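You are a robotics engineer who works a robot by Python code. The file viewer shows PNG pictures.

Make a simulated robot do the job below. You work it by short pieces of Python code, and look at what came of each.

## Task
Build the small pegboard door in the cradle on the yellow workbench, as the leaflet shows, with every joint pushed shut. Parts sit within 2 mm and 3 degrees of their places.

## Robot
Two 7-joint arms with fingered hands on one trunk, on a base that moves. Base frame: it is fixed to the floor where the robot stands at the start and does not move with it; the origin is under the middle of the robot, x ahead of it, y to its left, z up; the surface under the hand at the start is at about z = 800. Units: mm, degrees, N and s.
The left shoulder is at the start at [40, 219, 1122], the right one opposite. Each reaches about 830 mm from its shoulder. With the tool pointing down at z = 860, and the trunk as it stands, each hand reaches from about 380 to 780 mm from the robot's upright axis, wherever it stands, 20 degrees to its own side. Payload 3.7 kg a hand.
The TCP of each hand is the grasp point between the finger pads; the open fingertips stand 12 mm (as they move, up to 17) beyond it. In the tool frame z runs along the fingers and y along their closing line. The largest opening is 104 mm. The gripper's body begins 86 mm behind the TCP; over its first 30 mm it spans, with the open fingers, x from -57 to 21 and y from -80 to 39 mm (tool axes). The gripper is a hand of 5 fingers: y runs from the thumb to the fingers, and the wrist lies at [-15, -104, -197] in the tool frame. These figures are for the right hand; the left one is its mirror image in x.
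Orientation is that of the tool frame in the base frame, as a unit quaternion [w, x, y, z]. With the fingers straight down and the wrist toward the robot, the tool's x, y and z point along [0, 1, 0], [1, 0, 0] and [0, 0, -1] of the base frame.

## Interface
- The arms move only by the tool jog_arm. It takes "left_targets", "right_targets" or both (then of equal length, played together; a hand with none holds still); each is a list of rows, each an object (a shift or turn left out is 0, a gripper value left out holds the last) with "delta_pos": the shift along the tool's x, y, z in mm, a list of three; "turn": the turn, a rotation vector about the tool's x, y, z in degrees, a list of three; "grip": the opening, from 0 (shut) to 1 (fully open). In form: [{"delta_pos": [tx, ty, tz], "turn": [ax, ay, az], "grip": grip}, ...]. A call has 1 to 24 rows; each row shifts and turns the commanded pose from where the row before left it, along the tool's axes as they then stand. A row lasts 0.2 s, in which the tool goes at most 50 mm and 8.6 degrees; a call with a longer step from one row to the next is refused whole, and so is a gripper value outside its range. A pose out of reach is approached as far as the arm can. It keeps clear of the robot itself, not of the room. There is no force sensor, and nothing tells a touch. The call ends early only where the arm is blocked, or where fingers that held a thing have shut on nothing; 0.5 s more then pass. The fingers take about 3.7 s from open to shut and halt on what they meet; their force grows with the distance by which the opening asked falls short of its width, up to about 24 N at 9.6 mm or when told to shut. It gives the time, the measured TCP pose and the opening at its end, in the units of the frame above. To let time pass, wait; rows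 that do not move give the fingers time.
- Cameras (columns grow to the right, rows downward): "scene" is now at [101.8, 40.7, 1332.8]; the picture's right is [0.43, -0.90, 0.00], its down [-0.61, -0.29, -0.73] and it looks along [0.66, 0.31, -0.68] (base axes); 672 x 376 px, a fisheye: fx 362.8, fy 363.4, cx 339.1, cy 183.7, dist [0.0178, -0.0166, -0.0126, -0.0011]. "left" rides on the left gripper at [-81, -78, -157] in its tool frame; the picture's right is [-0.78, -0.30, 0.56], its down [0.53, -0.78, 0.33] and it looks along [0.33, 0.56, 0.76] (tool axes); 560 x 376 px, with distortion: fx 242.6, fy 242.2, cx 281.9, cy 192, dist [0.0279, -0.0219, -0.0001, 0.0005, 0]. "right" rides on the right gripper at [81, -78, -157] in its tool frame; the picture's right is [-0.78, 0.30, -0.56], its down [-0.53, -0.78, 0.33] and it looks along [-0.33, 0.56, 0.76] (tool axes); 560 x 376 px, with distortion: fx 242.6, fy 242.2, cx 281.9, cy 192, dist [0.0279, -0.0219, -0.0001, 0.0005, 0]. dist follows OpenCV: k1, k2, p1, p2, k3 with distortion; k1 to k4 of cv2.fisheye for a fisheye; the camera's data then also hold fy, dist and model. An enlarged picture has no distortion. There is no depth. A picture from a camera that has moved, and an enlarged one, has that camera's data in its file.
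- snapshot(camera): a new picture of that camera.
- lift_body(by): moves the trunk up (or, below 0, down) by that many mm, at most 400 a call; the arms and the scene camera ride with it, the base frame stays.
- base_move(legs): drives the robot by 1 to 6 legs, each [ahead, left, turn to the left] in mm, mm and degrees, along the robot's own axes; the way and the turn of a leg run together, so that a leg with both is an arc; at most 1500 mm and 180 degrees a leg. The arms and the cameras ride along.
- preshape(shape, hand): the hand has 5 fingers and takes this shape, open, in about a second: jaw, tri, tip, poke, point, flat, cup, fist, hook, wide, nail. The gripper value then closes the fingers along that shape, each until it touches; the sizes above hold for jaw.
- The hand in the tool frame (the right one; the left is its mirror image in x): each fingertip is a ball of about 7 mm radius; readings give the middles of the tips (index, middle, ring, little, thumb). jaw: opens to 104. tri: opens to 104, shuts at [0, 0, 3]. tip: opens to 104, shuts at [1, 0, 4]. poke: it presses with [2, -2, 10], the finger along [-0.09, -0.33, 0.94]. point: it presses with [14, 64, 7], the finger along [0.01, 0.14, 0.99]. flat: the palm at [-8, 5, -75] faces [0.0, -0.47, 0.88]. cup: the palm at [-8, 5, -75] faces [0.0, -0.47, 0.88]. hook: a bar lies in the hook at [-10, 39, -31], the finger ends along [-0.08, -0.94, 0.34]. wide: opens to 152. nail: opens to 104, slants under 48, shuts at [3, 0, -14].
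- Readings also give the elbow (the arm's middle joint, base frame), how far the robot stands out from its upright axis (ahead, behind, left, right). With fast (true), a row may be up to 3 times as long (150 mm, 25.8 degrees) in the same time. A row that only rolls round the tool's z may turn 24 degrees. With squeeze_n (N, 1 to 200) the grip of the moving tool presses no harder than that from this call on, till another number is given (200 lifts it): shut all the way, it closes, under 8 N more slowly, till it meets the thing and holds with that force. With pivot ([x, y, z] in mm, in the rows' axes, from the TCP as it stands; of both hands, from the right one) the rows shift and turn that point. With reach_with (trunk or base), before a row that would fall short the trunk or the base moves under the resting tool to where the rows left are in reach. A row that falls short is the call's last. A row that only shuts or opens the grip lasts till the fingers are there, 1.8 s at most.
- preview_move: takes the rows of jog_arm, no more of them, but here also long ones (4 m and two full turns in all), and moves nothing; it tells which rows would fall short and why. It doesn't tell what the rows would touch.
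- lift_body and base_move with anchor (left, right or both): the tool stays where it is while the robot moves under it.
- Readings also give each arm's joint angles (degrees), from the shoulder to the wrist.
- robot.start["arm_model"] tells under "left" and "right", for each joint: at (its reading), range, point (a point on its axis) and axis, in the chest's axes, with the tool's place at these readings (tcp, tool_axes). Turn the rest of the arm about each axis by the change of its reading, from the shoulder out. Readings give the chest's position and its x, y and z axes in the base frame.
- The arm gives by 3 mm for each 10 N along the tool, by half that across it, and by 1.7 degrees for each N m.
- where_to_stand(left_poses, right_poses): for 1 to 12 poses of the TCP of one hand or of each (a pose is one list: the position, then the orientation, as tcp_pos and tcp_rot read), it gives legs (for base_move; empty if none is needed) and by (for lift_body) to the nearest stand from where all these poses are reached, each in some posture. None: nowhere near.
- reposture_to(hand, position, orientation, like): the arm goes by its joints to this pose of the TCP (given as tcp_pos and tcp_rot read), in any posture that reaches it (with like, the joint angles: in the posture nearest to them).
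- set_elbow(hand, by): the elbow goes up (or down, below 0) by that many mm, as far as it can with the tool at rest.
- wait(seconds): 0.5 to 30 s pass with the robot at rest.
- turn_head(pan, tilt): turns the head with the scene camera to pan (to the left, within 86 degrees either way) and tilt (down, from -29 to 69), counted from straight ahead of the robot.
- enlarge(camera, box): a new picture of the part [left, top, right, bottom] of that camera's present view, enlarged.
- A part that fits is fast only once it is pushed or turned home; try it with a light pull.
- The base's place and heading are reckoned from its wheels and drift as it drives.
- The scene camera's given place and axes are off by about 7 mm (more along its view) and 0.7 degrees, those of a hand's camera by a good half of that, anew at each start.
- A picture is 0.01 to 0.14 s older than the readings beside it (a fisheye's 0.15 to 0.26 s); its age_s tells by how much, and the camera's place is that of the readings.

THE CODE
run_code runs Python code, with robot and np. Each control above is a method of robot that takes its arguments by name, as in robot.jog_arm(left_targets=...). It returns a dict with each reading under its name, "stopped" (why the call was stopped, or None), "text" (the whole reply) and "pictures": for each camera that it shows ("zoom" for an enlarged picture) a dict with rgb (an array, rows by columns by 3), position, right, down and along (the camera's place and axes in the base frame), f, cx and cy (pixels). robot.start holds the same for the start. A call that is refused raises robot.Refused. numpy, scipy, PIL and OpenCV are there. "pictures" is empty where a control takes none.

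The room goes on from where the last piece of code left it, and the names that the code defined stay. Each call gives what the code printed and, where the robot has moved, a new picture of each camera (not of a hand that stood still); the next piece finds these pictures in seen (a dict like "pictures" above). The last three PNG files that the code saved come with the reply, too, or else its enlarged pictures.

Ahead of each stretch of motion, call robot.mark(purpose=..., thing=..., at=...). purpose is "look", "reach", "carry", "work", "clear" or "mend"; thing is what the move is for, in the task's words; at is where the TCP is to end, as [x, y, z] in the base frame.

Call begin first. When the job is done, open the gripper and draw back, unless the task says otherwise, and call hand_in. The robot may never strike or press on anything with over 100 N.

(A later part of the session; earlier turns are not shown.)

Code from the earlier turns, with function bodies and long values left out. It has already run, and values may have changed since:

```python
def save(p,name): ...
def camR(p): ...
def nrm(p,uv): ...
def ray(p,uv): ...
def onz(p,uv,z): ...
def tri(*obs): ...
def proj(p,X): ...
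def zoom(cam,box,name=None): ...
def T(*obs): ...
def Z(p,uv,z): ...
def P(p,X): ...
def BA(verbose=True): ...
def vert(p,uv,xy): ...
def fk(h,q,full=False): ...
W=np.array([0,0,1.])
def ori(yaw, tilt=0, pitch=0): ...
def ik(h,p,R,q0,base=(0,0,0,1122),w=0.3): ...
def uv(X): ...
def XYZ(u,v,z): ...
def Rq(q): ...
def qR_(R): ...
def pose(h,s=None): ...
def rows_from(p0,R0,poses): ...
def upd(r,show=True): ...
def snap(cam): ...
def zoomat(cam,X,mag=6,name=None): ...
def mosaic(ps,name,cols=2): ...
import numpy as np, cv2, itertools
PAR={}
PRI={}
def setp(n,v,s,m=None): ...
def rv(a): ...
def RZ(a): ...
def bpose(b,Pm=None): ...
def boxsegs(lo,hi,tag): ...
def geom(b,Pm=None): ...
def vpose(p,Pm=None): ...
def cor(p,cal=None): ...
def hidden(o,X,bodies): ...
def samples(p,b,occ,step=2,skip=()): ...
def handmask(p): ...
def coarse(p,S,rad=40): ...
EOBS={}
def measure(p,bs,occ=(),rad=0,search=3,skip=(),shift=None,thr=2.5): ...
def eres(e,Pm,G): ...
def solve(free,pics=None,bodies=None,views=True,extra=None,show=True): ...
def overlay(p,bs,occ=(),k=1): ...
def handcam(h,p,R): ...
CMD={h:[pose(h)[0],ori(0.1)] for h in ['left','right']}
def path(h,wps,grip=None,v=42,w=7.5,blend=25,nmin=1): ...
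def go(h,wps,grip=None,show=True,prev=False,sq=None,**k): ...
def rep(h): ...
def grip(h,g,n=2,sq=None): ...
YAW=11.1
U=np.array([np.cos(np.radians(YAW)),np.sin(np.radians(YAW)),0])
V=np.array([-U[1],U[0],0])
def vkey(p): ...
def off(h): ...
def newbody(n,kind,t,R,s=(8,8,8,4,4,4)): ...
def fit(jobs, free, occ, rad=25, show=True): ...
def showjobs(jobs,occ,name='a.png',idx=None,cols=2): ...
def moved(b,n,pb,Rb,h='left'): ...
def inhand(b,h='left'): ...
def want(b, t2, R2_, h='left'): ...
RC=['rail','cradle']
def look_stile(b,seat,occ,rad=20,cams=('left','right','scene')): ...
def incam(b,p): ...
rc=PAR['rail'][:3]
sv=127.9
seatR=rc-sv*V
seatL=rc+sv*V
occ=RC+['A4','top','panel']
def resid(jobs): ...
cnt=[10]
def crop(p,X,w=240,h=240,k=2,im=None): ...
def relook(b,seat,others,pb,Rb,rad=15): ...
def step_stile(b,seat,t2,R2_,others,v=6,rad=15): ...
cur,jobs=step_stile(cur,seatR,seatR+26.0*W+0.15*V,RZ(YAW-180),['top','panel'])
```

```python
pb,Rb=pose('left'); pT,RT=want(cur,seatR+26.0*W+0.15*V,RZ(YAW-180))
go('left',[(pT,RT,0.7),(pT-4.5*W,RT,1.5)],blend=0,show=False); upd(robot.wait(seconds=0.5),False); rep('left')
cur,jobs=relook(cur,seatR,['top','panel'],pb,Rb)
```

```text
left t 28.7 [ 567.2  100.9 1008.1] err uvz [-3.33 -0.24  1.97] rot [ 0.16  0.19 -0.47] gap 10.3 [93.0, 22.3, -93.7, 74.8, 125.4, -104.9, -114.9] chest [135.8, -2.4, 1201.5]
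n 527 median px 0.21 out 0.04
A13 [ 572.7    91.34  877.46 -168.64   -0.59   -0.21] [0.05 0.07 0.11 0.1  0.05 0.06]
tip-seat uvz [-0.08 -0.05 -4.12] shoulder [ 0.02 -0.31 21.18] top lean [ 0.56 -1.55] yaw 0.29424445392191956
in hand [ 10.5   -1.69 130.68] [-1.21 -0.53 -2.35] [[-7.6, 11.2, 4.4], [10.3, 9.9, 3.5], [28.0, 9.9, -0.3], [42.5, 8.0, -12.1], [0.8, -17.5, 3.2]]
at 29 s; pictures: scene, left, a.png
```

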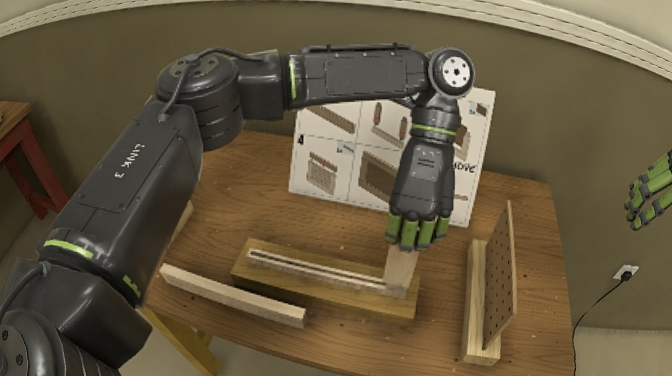

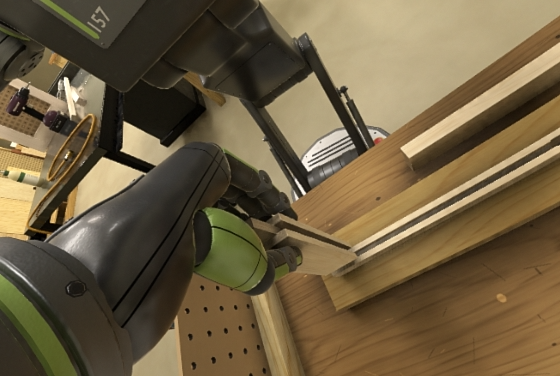

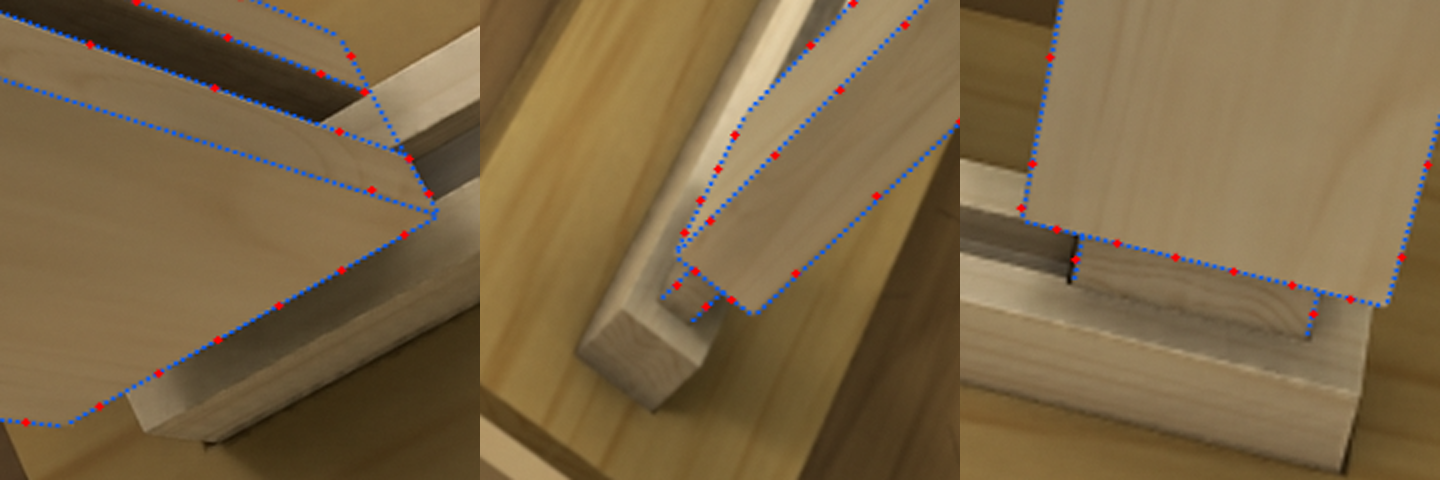

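```python
pb,Rb=pose('left'); pT,RT=want(cur,seatR,RZ(YAW-180))
robot.mark(purpose='work',thing='first stile: push the joint shut',at=[float(x) for x in pT+off('left')])
go('left',[(pT+16*W,RT,3),(pT-3*W,RT,4)],blend=0,show=False); upd(robot.wait(seconds=0.5),False); rep('left')
cur,jobs=relook(cur,seatR,['top','panel'],pb,Rb,rad=30)
```

```text
left t 31.1 [565.3 100.8 986.7] err uvz [-4.75 -1.66  4.87] rot [-0.08  0.17 -0.47] gap 10.4 [90.6, 23.2, -93.7, 75.7, 123.3, -102.9, -116.2] chest [133.3, -1.9, 1202.4]
n 465 median px 0.27 out 0.04
A14 [ 572.72   91.12  856.61 -168.05    0.17    0.14] [0.08 0.09 0.16 0.12 0.06 0.06]
tip-seat uvz [  0.06  -0.6  -24.97] shoulder [-0.   -0.53  0.33] top lean [-0.38  0.43] yaw 0.8831529285070303
in hand [  9.01  -3.03 130.32] [-1.08 -0.62 -3.19] [[-7.6, 11.2, 4.4], [10.3, 9.9, 3.5], [28.0, 9.9, -0.3], [42.5, 8.0, -12.1], [-0.6, -17.8, 3.3]]
at 31 s; pictures: scene, left, a.png
```

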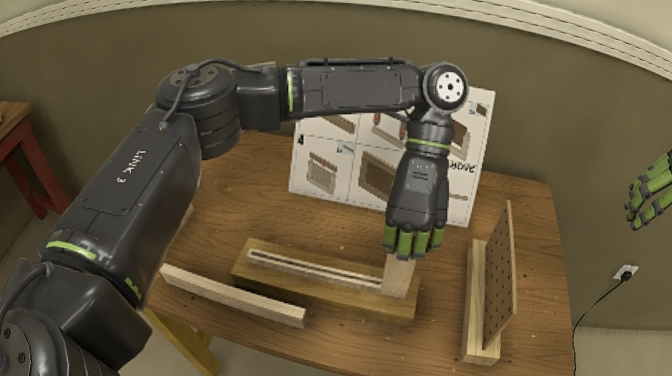

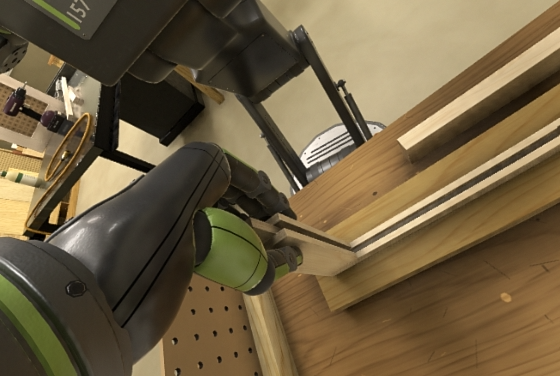

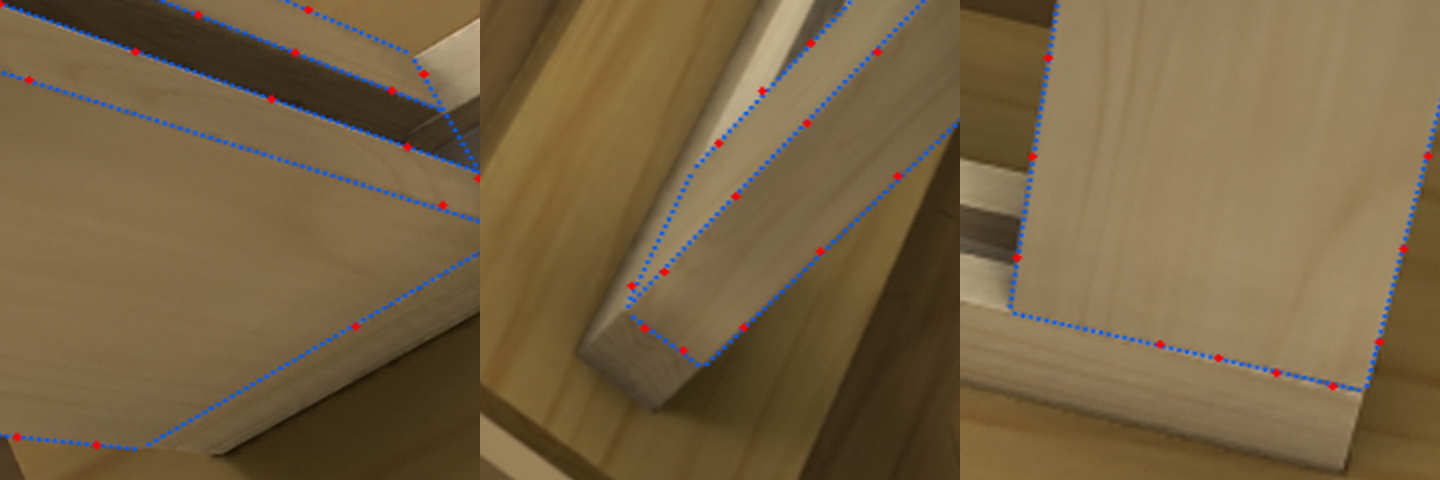

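```python
pb,Rb=pose('left'); pS,RS=pT.copy(),RT
go('left',[(pS-7*W+1*U+0.7*V,RS,2)],show=False); upd(robot.wait(seconds=0.5),False); rep('left')
prev=jobs
cur,jobs=relook(cur,seatR,['top','panel'],pb,Rb,rad=8)
mosaic([crop(J[i][0],seatR,260,200) for J in (prev,jobs) for i in (0,2,4)],'a.png',3)
```

```text
left t 32.6 [567.2 100.4 986. ] err uvz [-3.97 -3.12  8.17] rot [-0.26  0.03 -0.47] gap 11.1 [90.4, 23.1, -93.6, 75.3, 123.1, -102.9, -116.6] chest [131.6, 0.2, 1201.8]
n 468 median px 0.29 out 0.04
A15 [ 572.82   91.17  856.27 -167.99    0.13   -0.07] [0.08 0.09 0.16 0.12 0.06 0.06]
tip-seat uvz [  0.08  -0.55 -25.31] shoulder [ 0.11 -0.5  -0.01] top lean [0.18 0.33] yaw 0.9465505566399486
in hand [  7.89  -0.99 129.94] [-1.43 -0.83 -3.25] [[-7.6, 11.2, 4.4], [10.3, 9.9, 3.5], [28.0, 9.9, -0.3], [42.5, 8.0, -12.1], [-0.6, -17.8, 3.3]]
at 33 s; pictures: scene, a.png
```

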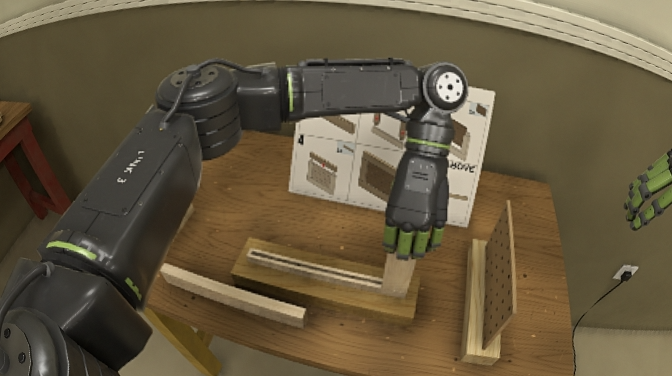

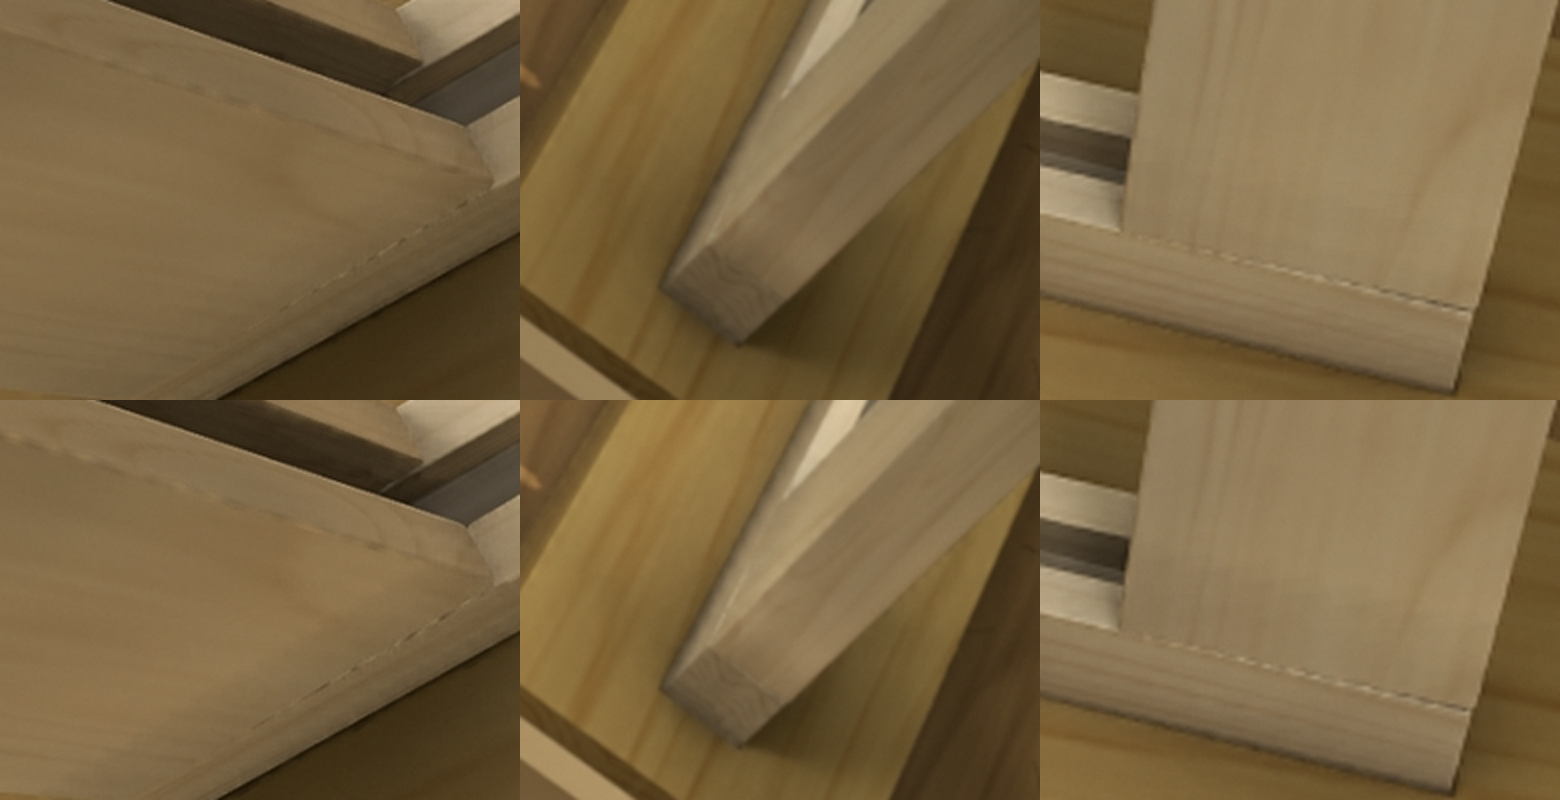

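```python
pb,Rb=pose('left')
go('left',[(pS+2*W+0.7*U+0.5*V,RS,3)],show=False); upd(robot.wait(seconds=0.5),False); rep('left')
prev=jobs
cur,jobs=relook(cur,seatR,['top','panel'],pb,Rb,rad=12)
mosaic([crop(J[i][0],seatR,260,200) for J in (prev,jobs) for i in (0,2,4)],'a.png',3);resid(jobs)
```

```text
left t 34.8 [568.1 101.4 987. ] err uvz [-2.59 -2.11  0.17] rot [ 0.01  0.24 -0.38] gap 11.2 [90.6, 23.1, -93.9, 75.5, 123.3, -102.9, -116.4] chest [133.9, -1.5, 1204.9]
n 478 median px 0.30 out 0.08
A16 [ 572.81   91.2   857.34 -167.92    0.45   -0.15] [0.07 0.09 0.14 0.11 0.07 0.06]
tip-seat uvz [  0.03  -0.67 -24.24] shoulder [ 0.1  -0.47  1.06] top lean [0.38 1.19] yaw 1.009833944983967
in hand [  9.31  -0.43 129.81] [-1.29 -0.24 -3.23] [[-5.9, 11.0, 4.1], [10.3, 9.9, 3.5], [27.5, 10.3, -0.3], [42.5, 8.0, -12.1], [-0.6, -17.8, 3.3]]
left [ 0.58  0.37  0.13 -0.1   0.02  0.03] [('rail', 0.25), ('cradle', 0.11), ('A16', 0.28)]
left [ 0.58  0.37  0.13 -0.1   0.02  0.03] [('rail', 0.47), ('cradle', 0.34), ('A16', 0.32)]
right [-1.02 -0.36  0.29 -0.14  0.03 -0.05] [('rail', 0.23), ('cradle', 0.21), ('A16', 0.76)]
right [-1.02 -0.36  0.29 -0.14  0.03 -0.05] [('rail', 0.22), ('cradle', 0.28), ('A16', 0.4)]
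scene [0.01 0.91 0.73 0.04 0.06 0.14] [('rail', 0.31), ('cradle', 1.12), ('A16', 0.77)]
scene [0.01 0.91 0.73 0.04 0.06 0.14] [('rail', 0.28), ('cradle', 0.72), ('A16', 0.68)]
scene [0.01 0.91 0.73 0.04 0.06 0.14] [('rail', 0.09), ('cradle', 0.4)]
at 35 s; pictures: scene, a.png
```

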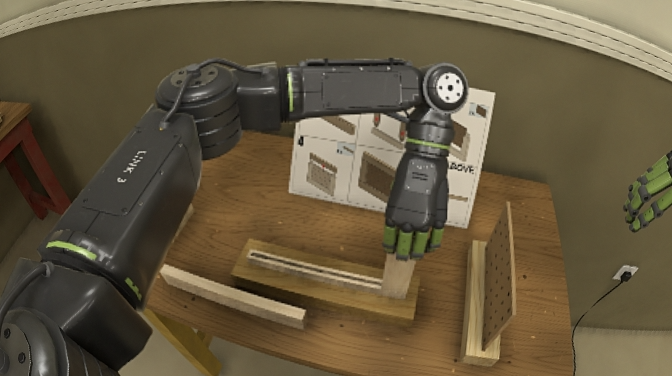

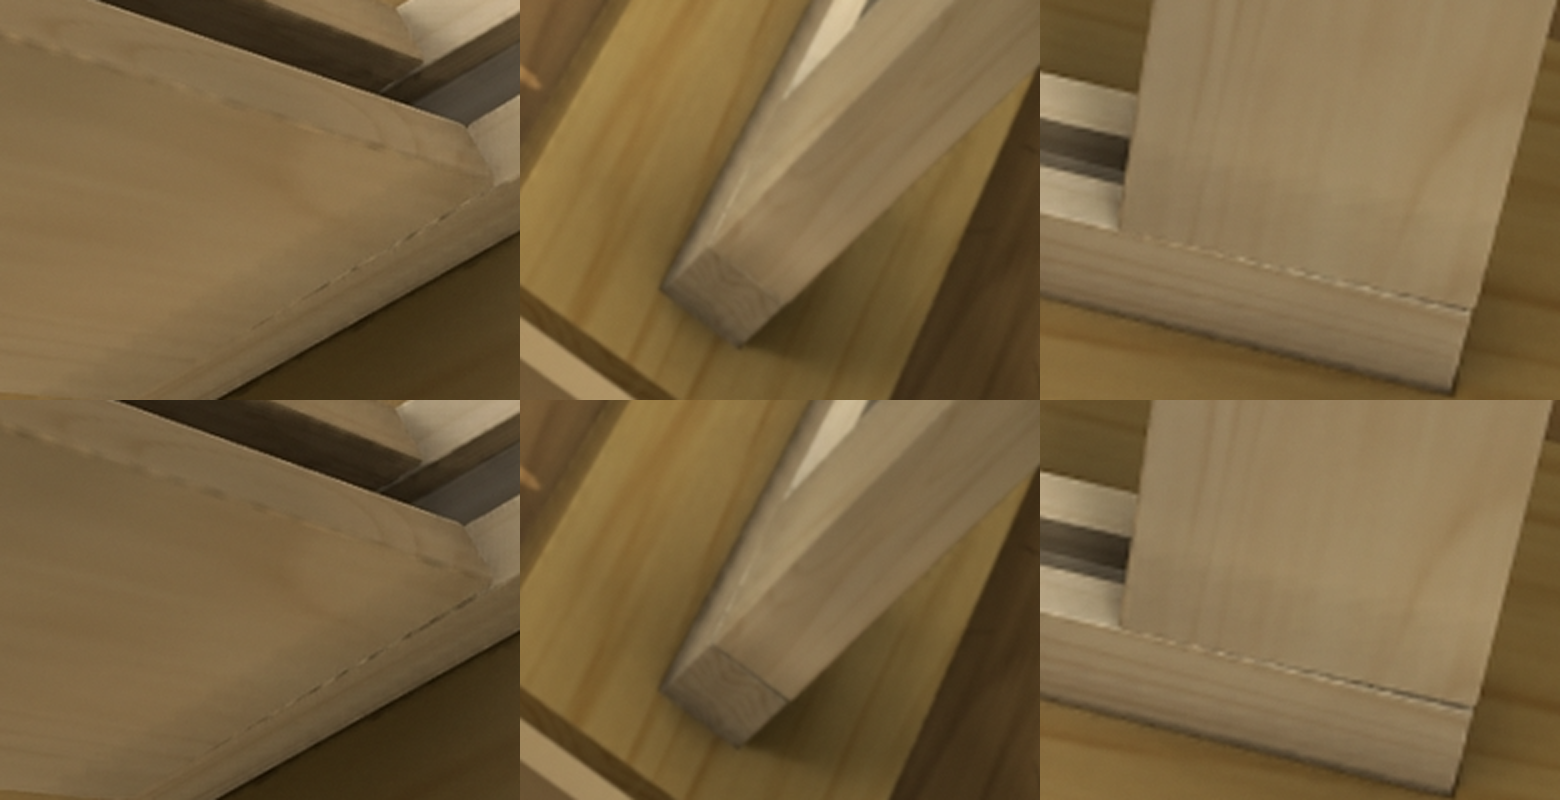

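```python
newbody('r16','rail',*bpose('rail'),s=(1,1,2,.3,1,1))
for j in jobs: EOBS.pop((id(j[0]),'rail'))
fit([(j[0],['cradle'],['r16',cur]) for j in jobs],['r16',cur],['r16','cradle',cur,'panel','top'],rad=0);print(PAR['rail'], 'rail end up',(bpose('r16')[0]-128*bpose('r16')[1][:,1]-seatR)[2])
go('left',[(pS-4*W+0.7*U+0.3*V,RS,3)],show=False);go('left',[(pS-1*W+0.7*U+0.3*V,RS,3)],show=False)
robot.mark(purpose='clear',thing='first stile',at=[float(x) for x in pS+75*W])
r=grip('left',0.5,1)
gB=PAR['B'][:3]+129*W-8*V+1.5*U
robot.mark(purpose='reach',thing='second stile',at=[float(x) for x in gB])
oB=XYZ(-2.6,-1.8,2.0)
p0=CMD['left'][0]
wps=[(p0+85*W,RS,25),((p0+gB)/2+110*W,ori(YAW-90)),(gB-oB+100*W,ori(YAW-2)),(gB-oB+70*W,ori(YAW-2),20)]
tx=go('left',wps+[(gB,ori(YAW))],prev=True);print(tx)
if 'every row' in tx[0]: r=go('left',wps,blend=20)
```

```text
n 478 median px 0.20 out 0.04
r16 [548.23 216.89 856.57  11.1   -0.26  -0.01] [0.08 0.11 0.15 0.04 0.07 0.29]
A16 [ 572.88   91.22  857.48 -167.99    0.43   -0.23] [0.08 0.09 0.16 0.12 0.06 0.07]
[548.   217.15 856.28  11.07  -0.    -0.01] rail end up 0.8625772768648403
None
left t 37.7 [567.3 101.9 985.6] err uvz [-3.28 -1.26  1.77] rot [ 0.01  0.24 -0.31] gap 51.6 [90.2, 23.2, -93.7, 75.4, 123.0, -102.8, -116.5] chest [132.5, -0.7, 1205.1]
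[[-5.9, 33.0, 3.8], [11.6, 33.2, 5.2], [27.6, 32.8, 0.2], [42.6, 36.0, -11.8], [0.7, -33.4, 2.8]]
('every row is in reach\nleft fingertips at the last pose, as now bent (base frame): [[582.0, 607.0, 960.0], [578.0, 623.0, 960.0], [575.0, 639.0, 964.0], [575.0, 655.0, 976.0], [515.0, 600.0, 961.0]]', 32)
left t 45.4 [ 551.1  608.5 1031.3] err uvz [-1.   -1.3   0.96] rot [-0.11  0.5  -0.02] gap 51.5 [97.5, 95.2, -91.1, 85.4, 89.4, -59.7, -0.8] chest [131.0, 0.9, 1201.3]
at 45 s; pictures: scene, left
```

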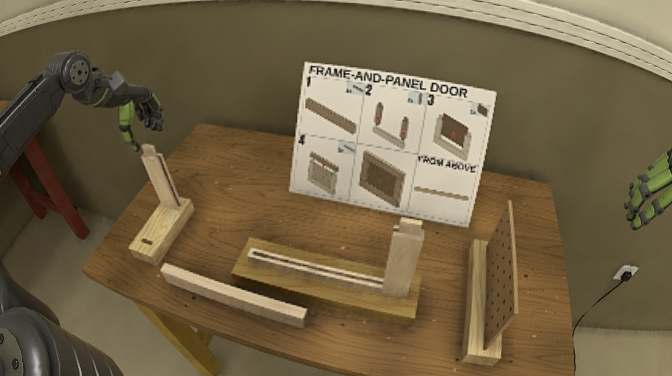

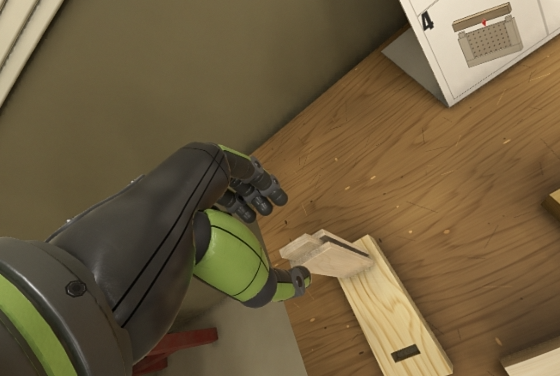

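```python
b0=PAR['B'][:3]
jb=[(zoomat('left',b0+100*W,3),['hold','B'],[])];fit(jb,[],['hold','B']);resid(jb)
def truepose(pic,h):
    # hand pose as registered by its own camera
    o,R=vpose(pic);k=vkey(pic);o0,R0_=vpose(pic,{**PAR,k:np.zeros(6)});p,Rh=pose(h,pic['st']);D=R@R0_.T;return o+D@(p-o0),D@Rh
p,R=truepose(jb[0][0],'left');print(p,pose('left')[0],R.T@(b0+129*W-p))
oB=(p+pose('left')[0])/2-CMD['left'][0]
gB=b0+129*W-9*V+2*U
r=go('left',[(gB-oB,ori(YAW-2))],v=25)
p,R=pose('left');print('stile in tool',R.T@(b0+129*W-p))
r=grip('left',0.0,2)
robot.mark(purpose='carry',thing='second stile',at=[float(x) for x in seatL+130*W-9*V])
p0=CMD['left'][0].copy();pb,Rb=pose('left');Rr=CMD['left'][1]
r=go('left',[(p0+8*W,Rr,8),(p0+30*W,Rr,12),(p0+65*W,Rr,25)],blend=10)
moved('B','B2',pb,Rb);inhand('B2')
occ=['B2','hold','top'];a1=PAR['B2'][:3]
jobs=[(zoomat('left',a1+50*W,3),['hold'],['B2']),(zoomat('right',a1-30*U+40*W,5),['hold'],['B2']),(zoomat('scene',a1+10*W,4),['hold'],['B2'])]
fit(jobs,['B2'],occ);inhand('B2');showjobs(jobs,occ)
```

```text
n 81 median px 0.15 out 0.01
left [-0.98 -0.56  0.48 -0.01  0.06  0.  ] [('hold', 0.15), ('B', 0.15)]
[ 551.93  609.11 1031.54] [ 551.1  608.5 1031.3] [ 7.12 -3.63 69.22]
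left t 46.6 [549.4 605.5 963. ] err uvz [-1.69 -2.2   1.74] rot [-0.27  0.52 -0.02] gap 51.5 [90.5, 95.4, -97.6, 85.9, 90.9, -46.2, -0.6] chest [131.0, 1.0, 1201.3]
stile in tool [10.08 -1.2   0.62]
None
left t 48.7 [549.5 605.5 963.2] err uvz [-1.59 -2.21  1.94] rot [-0.2   0.43 -0.09] gap 11.6 [90.5, 95.5, -97.6, 86.0, 90.9, -46.2, -0.7] chest [131.1, 1.0, 1201.3]
[[-5.4, 12.7, 3.9], [10.8, 11.5, 3.7], [28.1, 10.6, 1.0], [42.5, 9.5, -11.7], [-1.0, -17.8, 2.8]]
left t 50.3 [ 548.8  605.5 1029.2] err uvz [-2.28 -2.08  2.94] rot [-0.2   0.43 -0.02] gap 11.2 [94.1, 95.8, -88.8, 86.4, 89.5, -58.6, -0.3] chest [131.0, 0.9, 1201.3]
in hand [ 10.57  -0.36 129.83] [-0.38  0.17 -1.85] [[-5.4, 12.7, 3.9], [10.8, 11.5, 3.7], [28.2, 9.1, 0.5], [42.5, 9.5, -11.7], [-1.0, -17.8, 2.8]]
n 233 median px 0.27 out 0.04
B2 [545.45 614.24 892.46  16.91  -0.82  -0.08] [0.19 0.24 0.35 0.19 0.1  0.09]
in hand [  9.66  -0.92 136.71] [-0.58 -0.63 -7.82] [[-5.4, 12.7, 3.9], [10.8, 11.5, 3.7], [28.2, 9.1, 0.5], [42.5, 9.5, -11.7], [-1.0, -17.8, 2.8]]
at 50 s; pictures: scene, left, a.png
```

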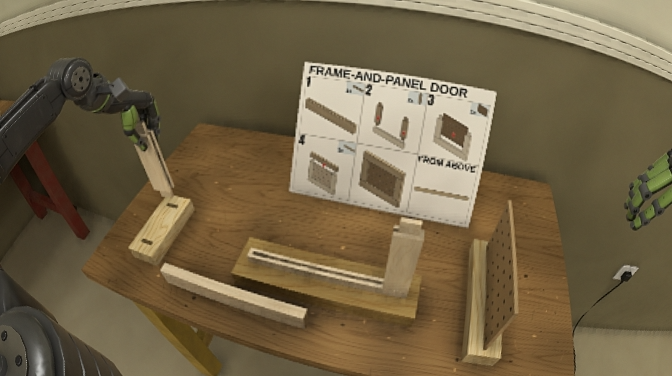

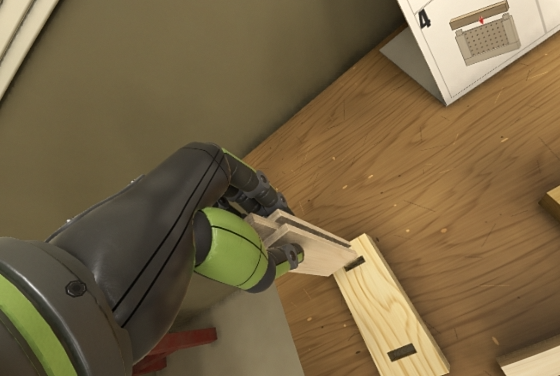

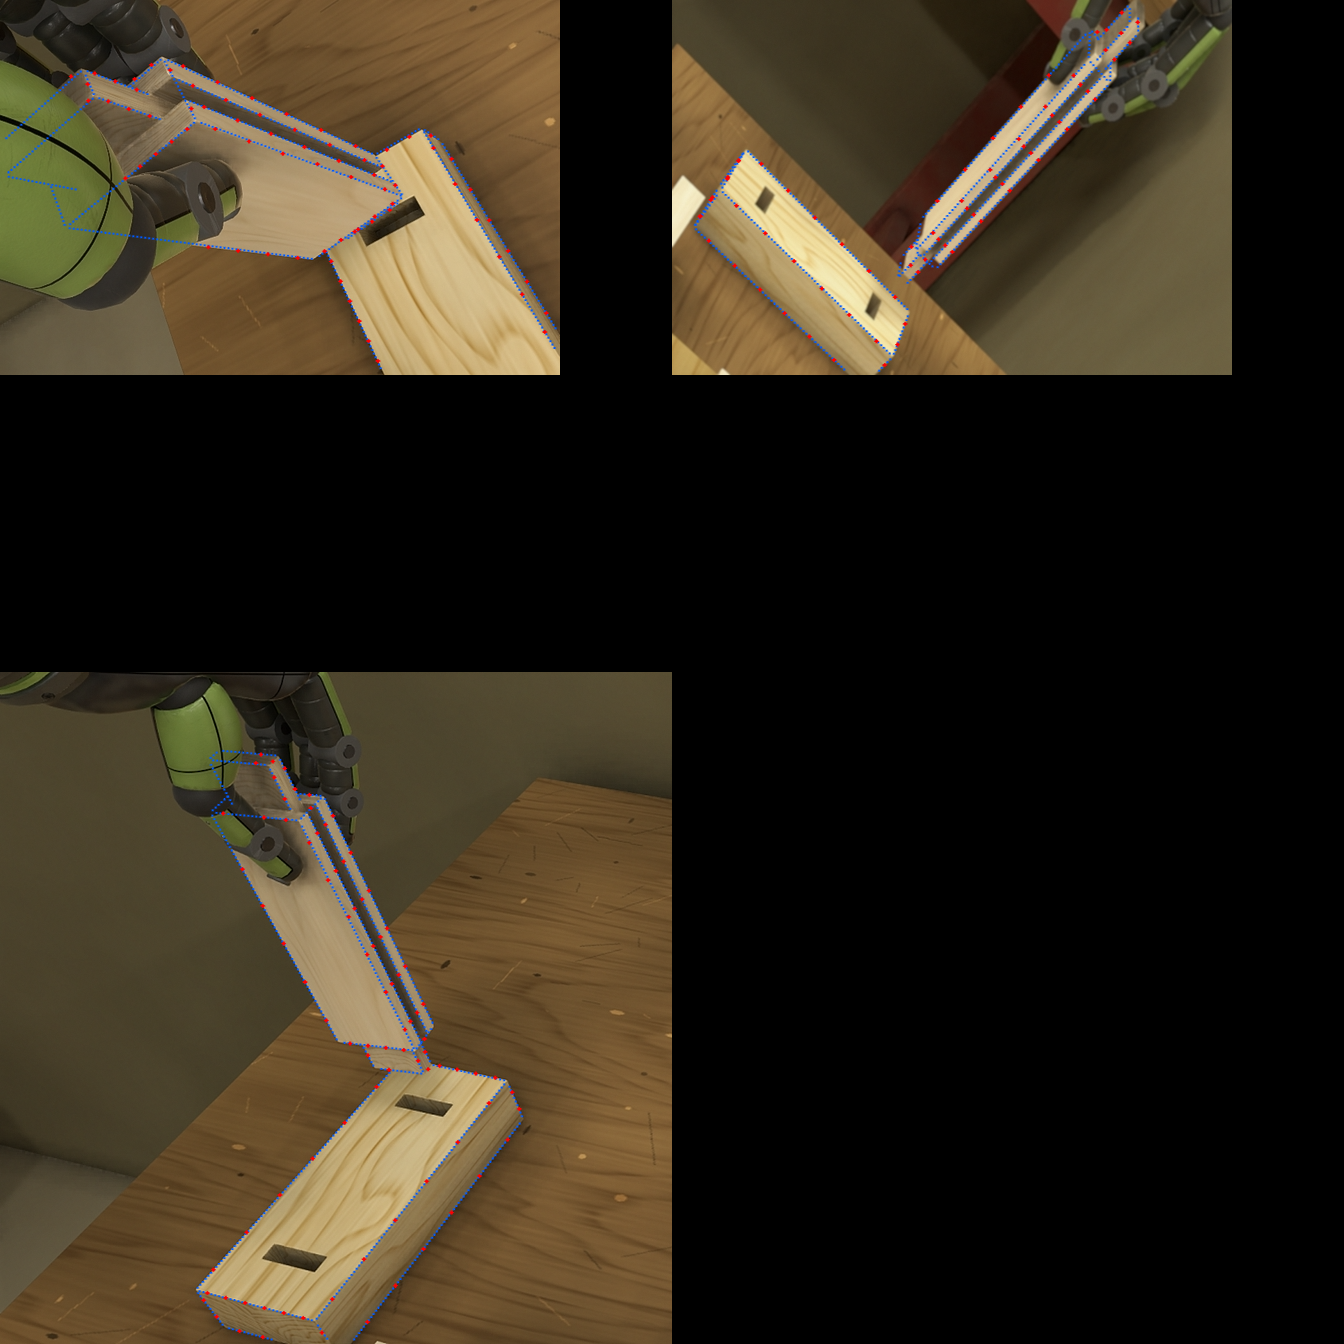

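```python
print(incam('B2',jobs[0][0]))
pT,RT=want('B2',seatL+30*W,RZ(YAW))
p0=CMD['left'][0]
wps=[((p0+pT)/2+20*W,RT),(pT+20*W,RT),(pT,RT,12)]
tx=go('left',wps+[(pT-40*W,RT)],prev=True);print(tx)
pb,Rb=pose('left');r=go('left',wps,blend=20);upd(robot.wait(seconds=0.5),False)
newbody('SR','stile',seatR,RZ(YAW-180))
cur,jobs=relook('B2',seatL,['top','SR'],pb,Rb,rad=30)
resid(jobs)
```

```text
(array([ 69.26,  81.42, 296.81]), array([  63.24, -124.67,    2.2 ]))
('every row is in reach\nleft fingertips at the last pose, as now bent (base frame): [[539.0, 327.0, 978.0], [537.0, 344.0, 978.0], [533.0, 361.0, 981.0], [532.0, 376.0, 995.0], [509.0, 331.0, 979.0]]', 11)
left t 52.7 [ 525.8  332.6 1022.9] err uvz [-2.7  -1.13  2.97] rot [-0.16  0.38 -0.21] gap 10.9 [86.8, 87.8, -82.1, 133.6, 64.3, -70.4, 53.0] chest [133.1, -1.4, 1200.6]
n 570 median px 0.28 out 0.03
B17 [523.3  341.17 893.09   9.7    0.13  -0.24] [0.07 0.11 0.17 0.08 0.05 0.05]
tip-seat uvz [-0.25 -1.39 11.51] shoulder [-0.36 -1.44 36.81] top lean [-0.64 -0.31] yaw -1.3677120480743667
in hand [  7.38  -0.89 129.9 ] [-0.75 -0.47 -6.62] [[-5.4, 12.7, 3.9], [10.8, 11.5, 3.7], [27.8, 9.7, 0.8], [42.5, 9.5, -11.7], [-0.4, -16.9, 3.0]]
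left [-0.43 -0.9   0.35 -0.07  0.09  0.05] [('rail', 0.17), ('cradle', 0.67), ('B17', 0.29)]
left [-0.43 -0.9   0.35 -0.07  0.09  0.05] [('rail', 0.14), ('cradle', 0.63), ('B17', 0.19)]
right [ 0.11  0.1  -0.62 -0.03  0.03  0.03] [('rail', 0.17), ('cradle', 0.22), ('B17', 0.3)]
right [ 0.11  0.1  -0.62 -0.03  0.03  0.03] [('rail', 0.31), ('cradle', 0.42), ('B17', 0.3)]
scene [-0.4  -0.49  0.77 -0.06  0.08  0.05] [('rail', 0.36), ('cradle', 0.36), ('B17', 0.22)]
scene [-0.4  -0.49  0.77 -0.06  0.08  0.05] [('rail', 0.5), ('cradle', 0.39), ('B17', 0.32)]
scene [-0.4  -0.49  0.77 -0.06  0.08  0.05] [('rail', 0.34), ('cradle', 0.19)]
at 53 s; pictures: scene, left, a.png
```

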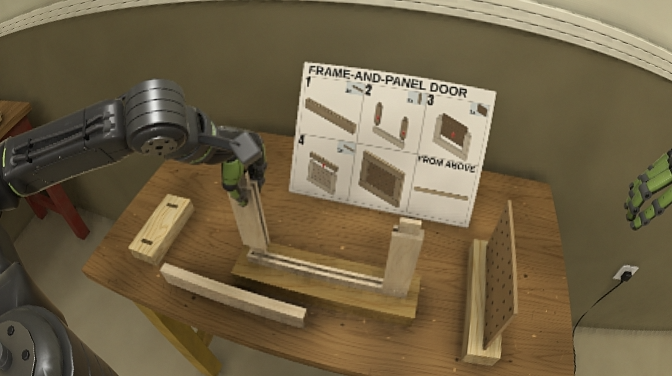

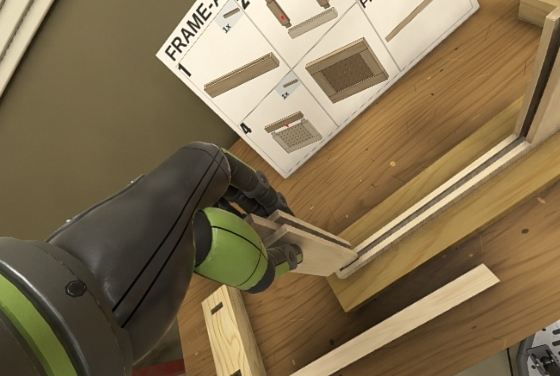

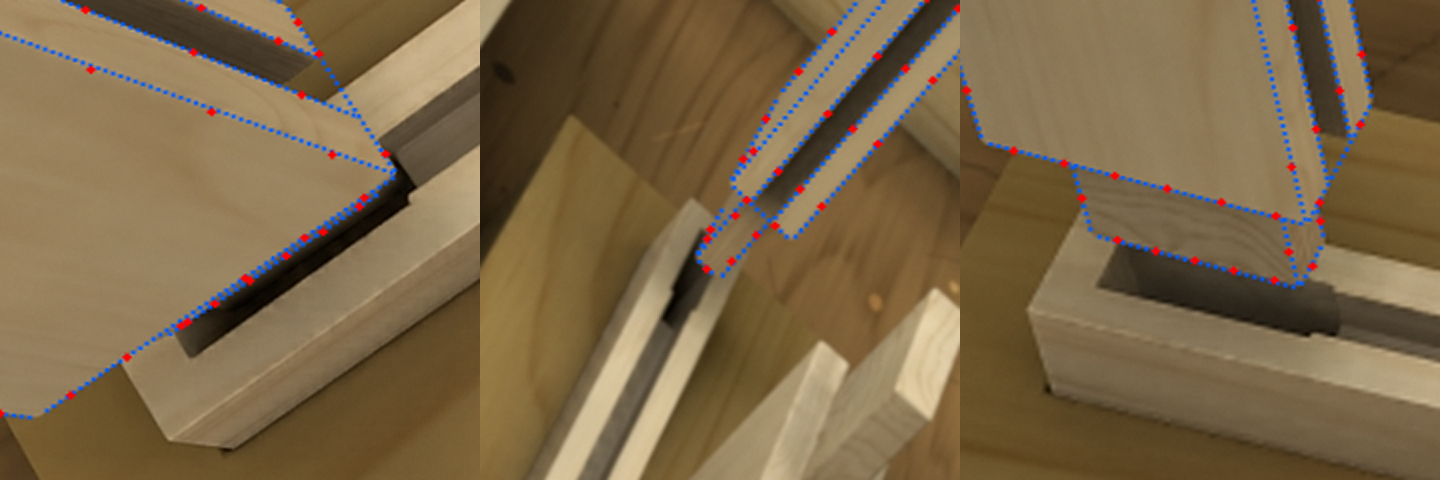

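```python
def refit_rail(jobs,old,new,more=()):
    global RC,seatL,seatR
    newbody(new,'rail',*bpose(old),s=(1,1,.3,.3,.2,.7))
    for j in jobs: EOBS.pop((id(j[0]),old),None)
    ms=sorted({b for j in jobs for b in j[2]})
    fit([(j[0],['cradle'],[new]+j[2]) for j in jobs],[new]+ms,[new,'cradle']+ms+list(more),rad=0)
    RC=[new,'cradle'];t,R=bpose(new);seatL=t+sv*R[:,1];seatR=t-sv*R[:,1]
jobs[-1]=(jobs[-1][0],RC,['SR'])
jobs+=[(zoomat(c,seatR+h*W),RC,['SR']) for c,h in [('scene',140),('right',140),('right',20),('left',20)]]
refit_rail(jobs,'rail','rail2',['top','panel'])
print(uv(PAR['SR'][:3]-seatR),uv(PAR[cur][:3]-seatL))
cur,jobs=step_stile(cur,seatL,seatL+26.8*W,RZ(YAW),['top','SR'])
```

```text
n 891 median px 0.22 out 0.04
rail2 [548.03 216.71 856.27  11.15  -0.04  -0.28] [0.06 0.1  0.13 0.03 0.06 0.26]
B17 [523.14 340.85 893.1    9.73   0.18  -0.29] [0.08 0.11 0.17 0.08 0.04 0.05]
SR [ 572.65   91.38  856.63 -168.19   -0.02   -0.01] [0.09 0.09 0.17 0.11 0.05 0.05]
[-0.08  0.18  0.27] [-0.42 -1.29 36.91]
left t 55.1 [ 525.6  334.4 1011. ] err uvz [-3.82 -1.05  1.16] rot [-0.05  0.18 -0.36] gap 10.9 [85.3, 87.8, -83.0, 133.4, 62.1, -69.4, 54.7] chest [133.2, -1.5, 1200.6]
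n 569 median px 0.22 out 0.04
B18 [523.4  343.42 882.49  10.69   0.03  -0.17] [0.07 0.11 0.17 0.09 0.05 0.05]
tip-seat uvz [0.42 1.2  1.  ] shoulder [ 0.34  1.18 26.3 ] top lean [-0.45 -0.08] yaw -0.37557889682040013
in hand [  8.02  -0.1  128.59] [-0.77 -0.5  -6.4 ] [[-5.4, 12.7, 3.9], [10.8, 11.5, 3.7], [27.8, 9.7, 0.8], [42.5, 9.5, -11.7], [-0.4, -16.9, 3.0]]
at 55 s; pictures: scene, left, a.png
```

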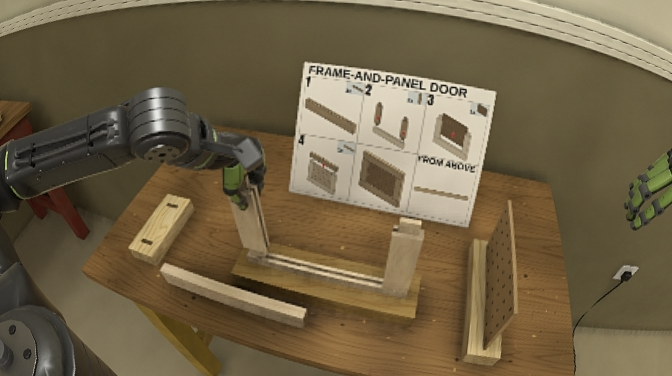

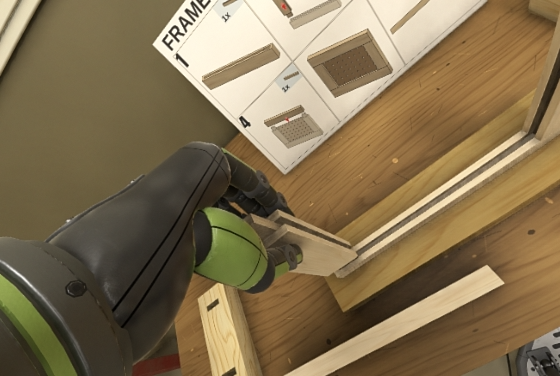

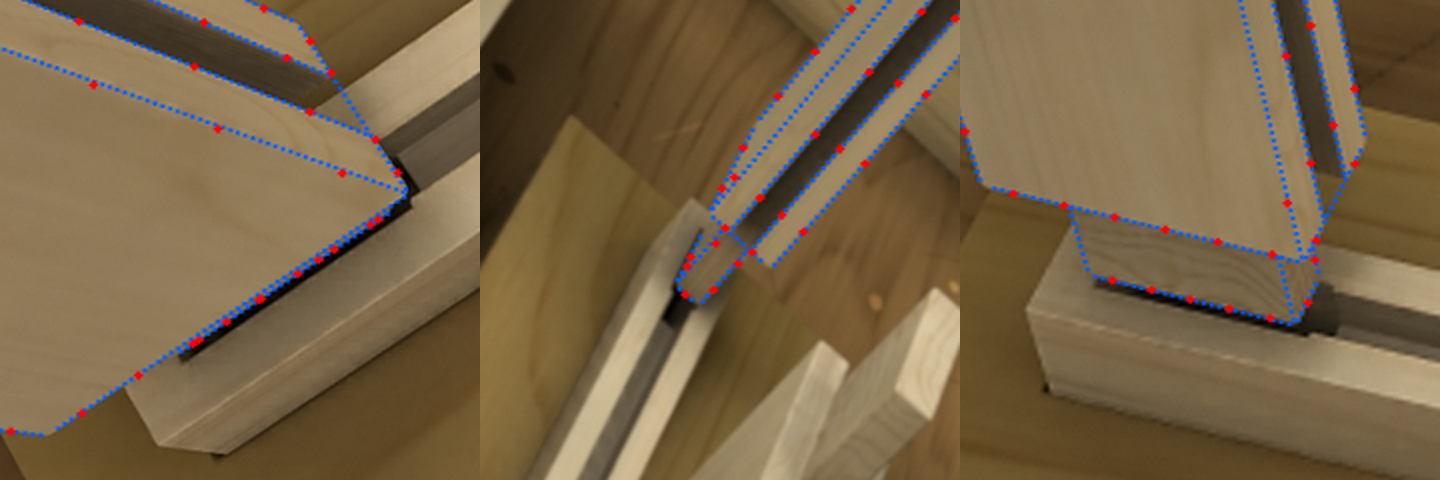

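```python
pb,Rb=pose('left'); t,R=bpose(cur); pT,RT=want(cur,seatL+26.1*W-0.1*U,RZ(0.3)@R)
go('left',[(pT,RT,0.7),(pT-4.5*W,RT,1.5)],blend=0,show=False); upd(robot.wait(seconds=0.5),False); rep('left')
cur,jobs=relook(cur,seatL,['top','SR'],pb,Rb)
```

```text
left t 57.1 [ 527.   333.8 1006.5] err uvz [-2.17 -0.73  1.37] rot [-0.19  0.36 -0.18] gap 10.9 [84.7, 87.4, -83.4, 133.5, 61.0, -69.3, 56.0] chest [133.2, -1.5, 1200.6]
n 541 median px 0.18 out 0.03
B19 [523.42 342.33 877.81  10.57   0.27   0.01] [0.07 0.11 0.18 0.09 0.05 0.05]
tip-seat uvz [ 0.14  0.23 -3.67] shoulder [ 0.15  0.11 21.63] top lean [ 0.02 -0.7 ] yaw -0.499454614372155
in hand [  7.99  -1.07 128.77] [-0.75 -0.13 -5.79] [[-5.4, 12.7, 3.9], [10.8, 11.5, 3.7], [27.2, 10.7, -0.1], [42.5, 9.5, -11.7], [-0.4, -16.9, 3.0]]
at 57 s; pictures: scene, left, a.png
```

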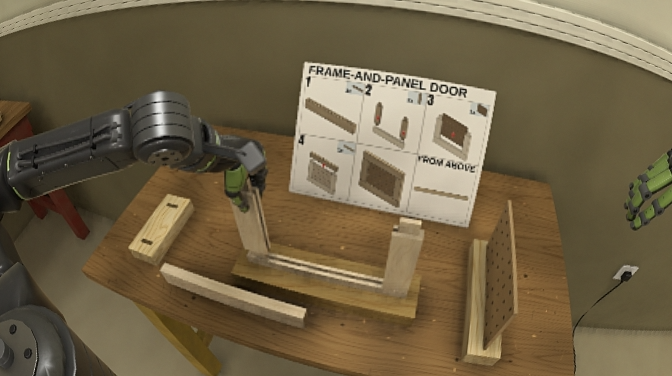

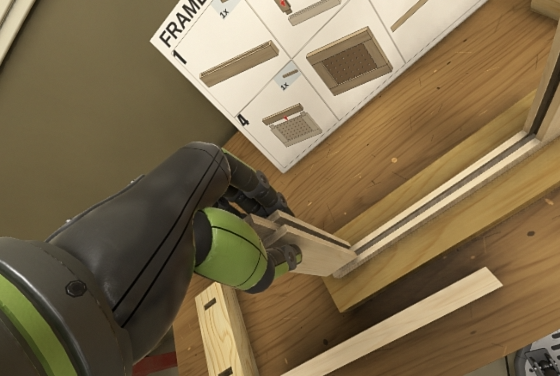

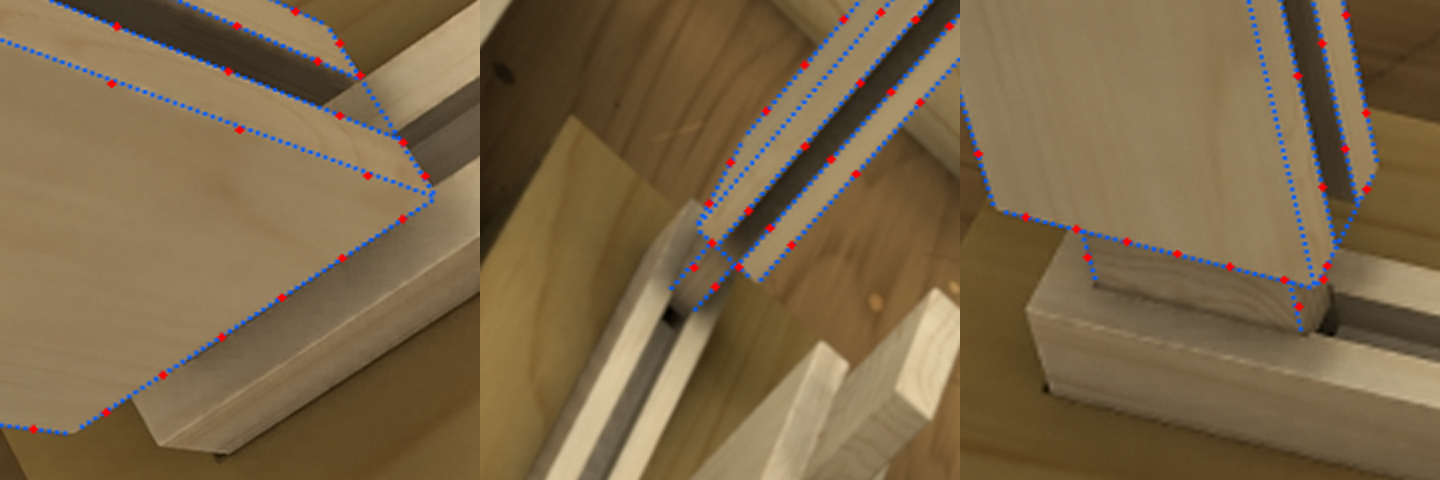

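```python
pb,Rb=pose('left'); pS,RS=want(cur,seatL,RZ(YAW))
robot.mark(purpose='work',thing='second stile: push the joint shut',at=[float(x) for x in pS+off('left')])
go('left',[(pS+16*W,RS,3),(pS,RS,4),(pS-7*W,RS,2.5)],blend=0,show=False); upd(robot.wait(seconds=0.5),False); rep('left')
cur,jobs=relook(cur,seatL,['top','SR'],pb,Rb,rad=20)
mosaic([crop(jobs[i][0],seatL,260,200) for i in (0,2,4)],'a.png',3)
```

```text
left t 59.8 [526.5 333.3 984.5] err uvz [-2.67 -1.63  7.95] rot [ 0.1  -0.05 -0.23] gap 11.5 [81.4, 87.3, -85.4, 133.4, 56.0, -66.1, 58.7] chest [130.9, 0.2, 1201.4]
n 515 median px 0.25 out 0.03
B20 [523.3  342.35 856.19  10.66  -0.1    0.14] [0.08 0.12 0.22 0.09 0.06 0.06]
tip-seat uvz [ -0.03   0.12 -25.3 ] shoulder [ 0.03  0.16 -0.  ] top lean [0.38 0.25] yaw -0.4027694763089755
in hand [  8.36  -1.5  128.39] [-0.23 -0.54 -5.4 ] [[-5.4, 12.7, 3.9], [10.8, 12.3, 4.1], [27.2, 10.7, -0.1], [42.5, 9.5, -11.7], [1.0, -17.1, 2.7]]
at 60 s; pictures: scene, left, a.png
```

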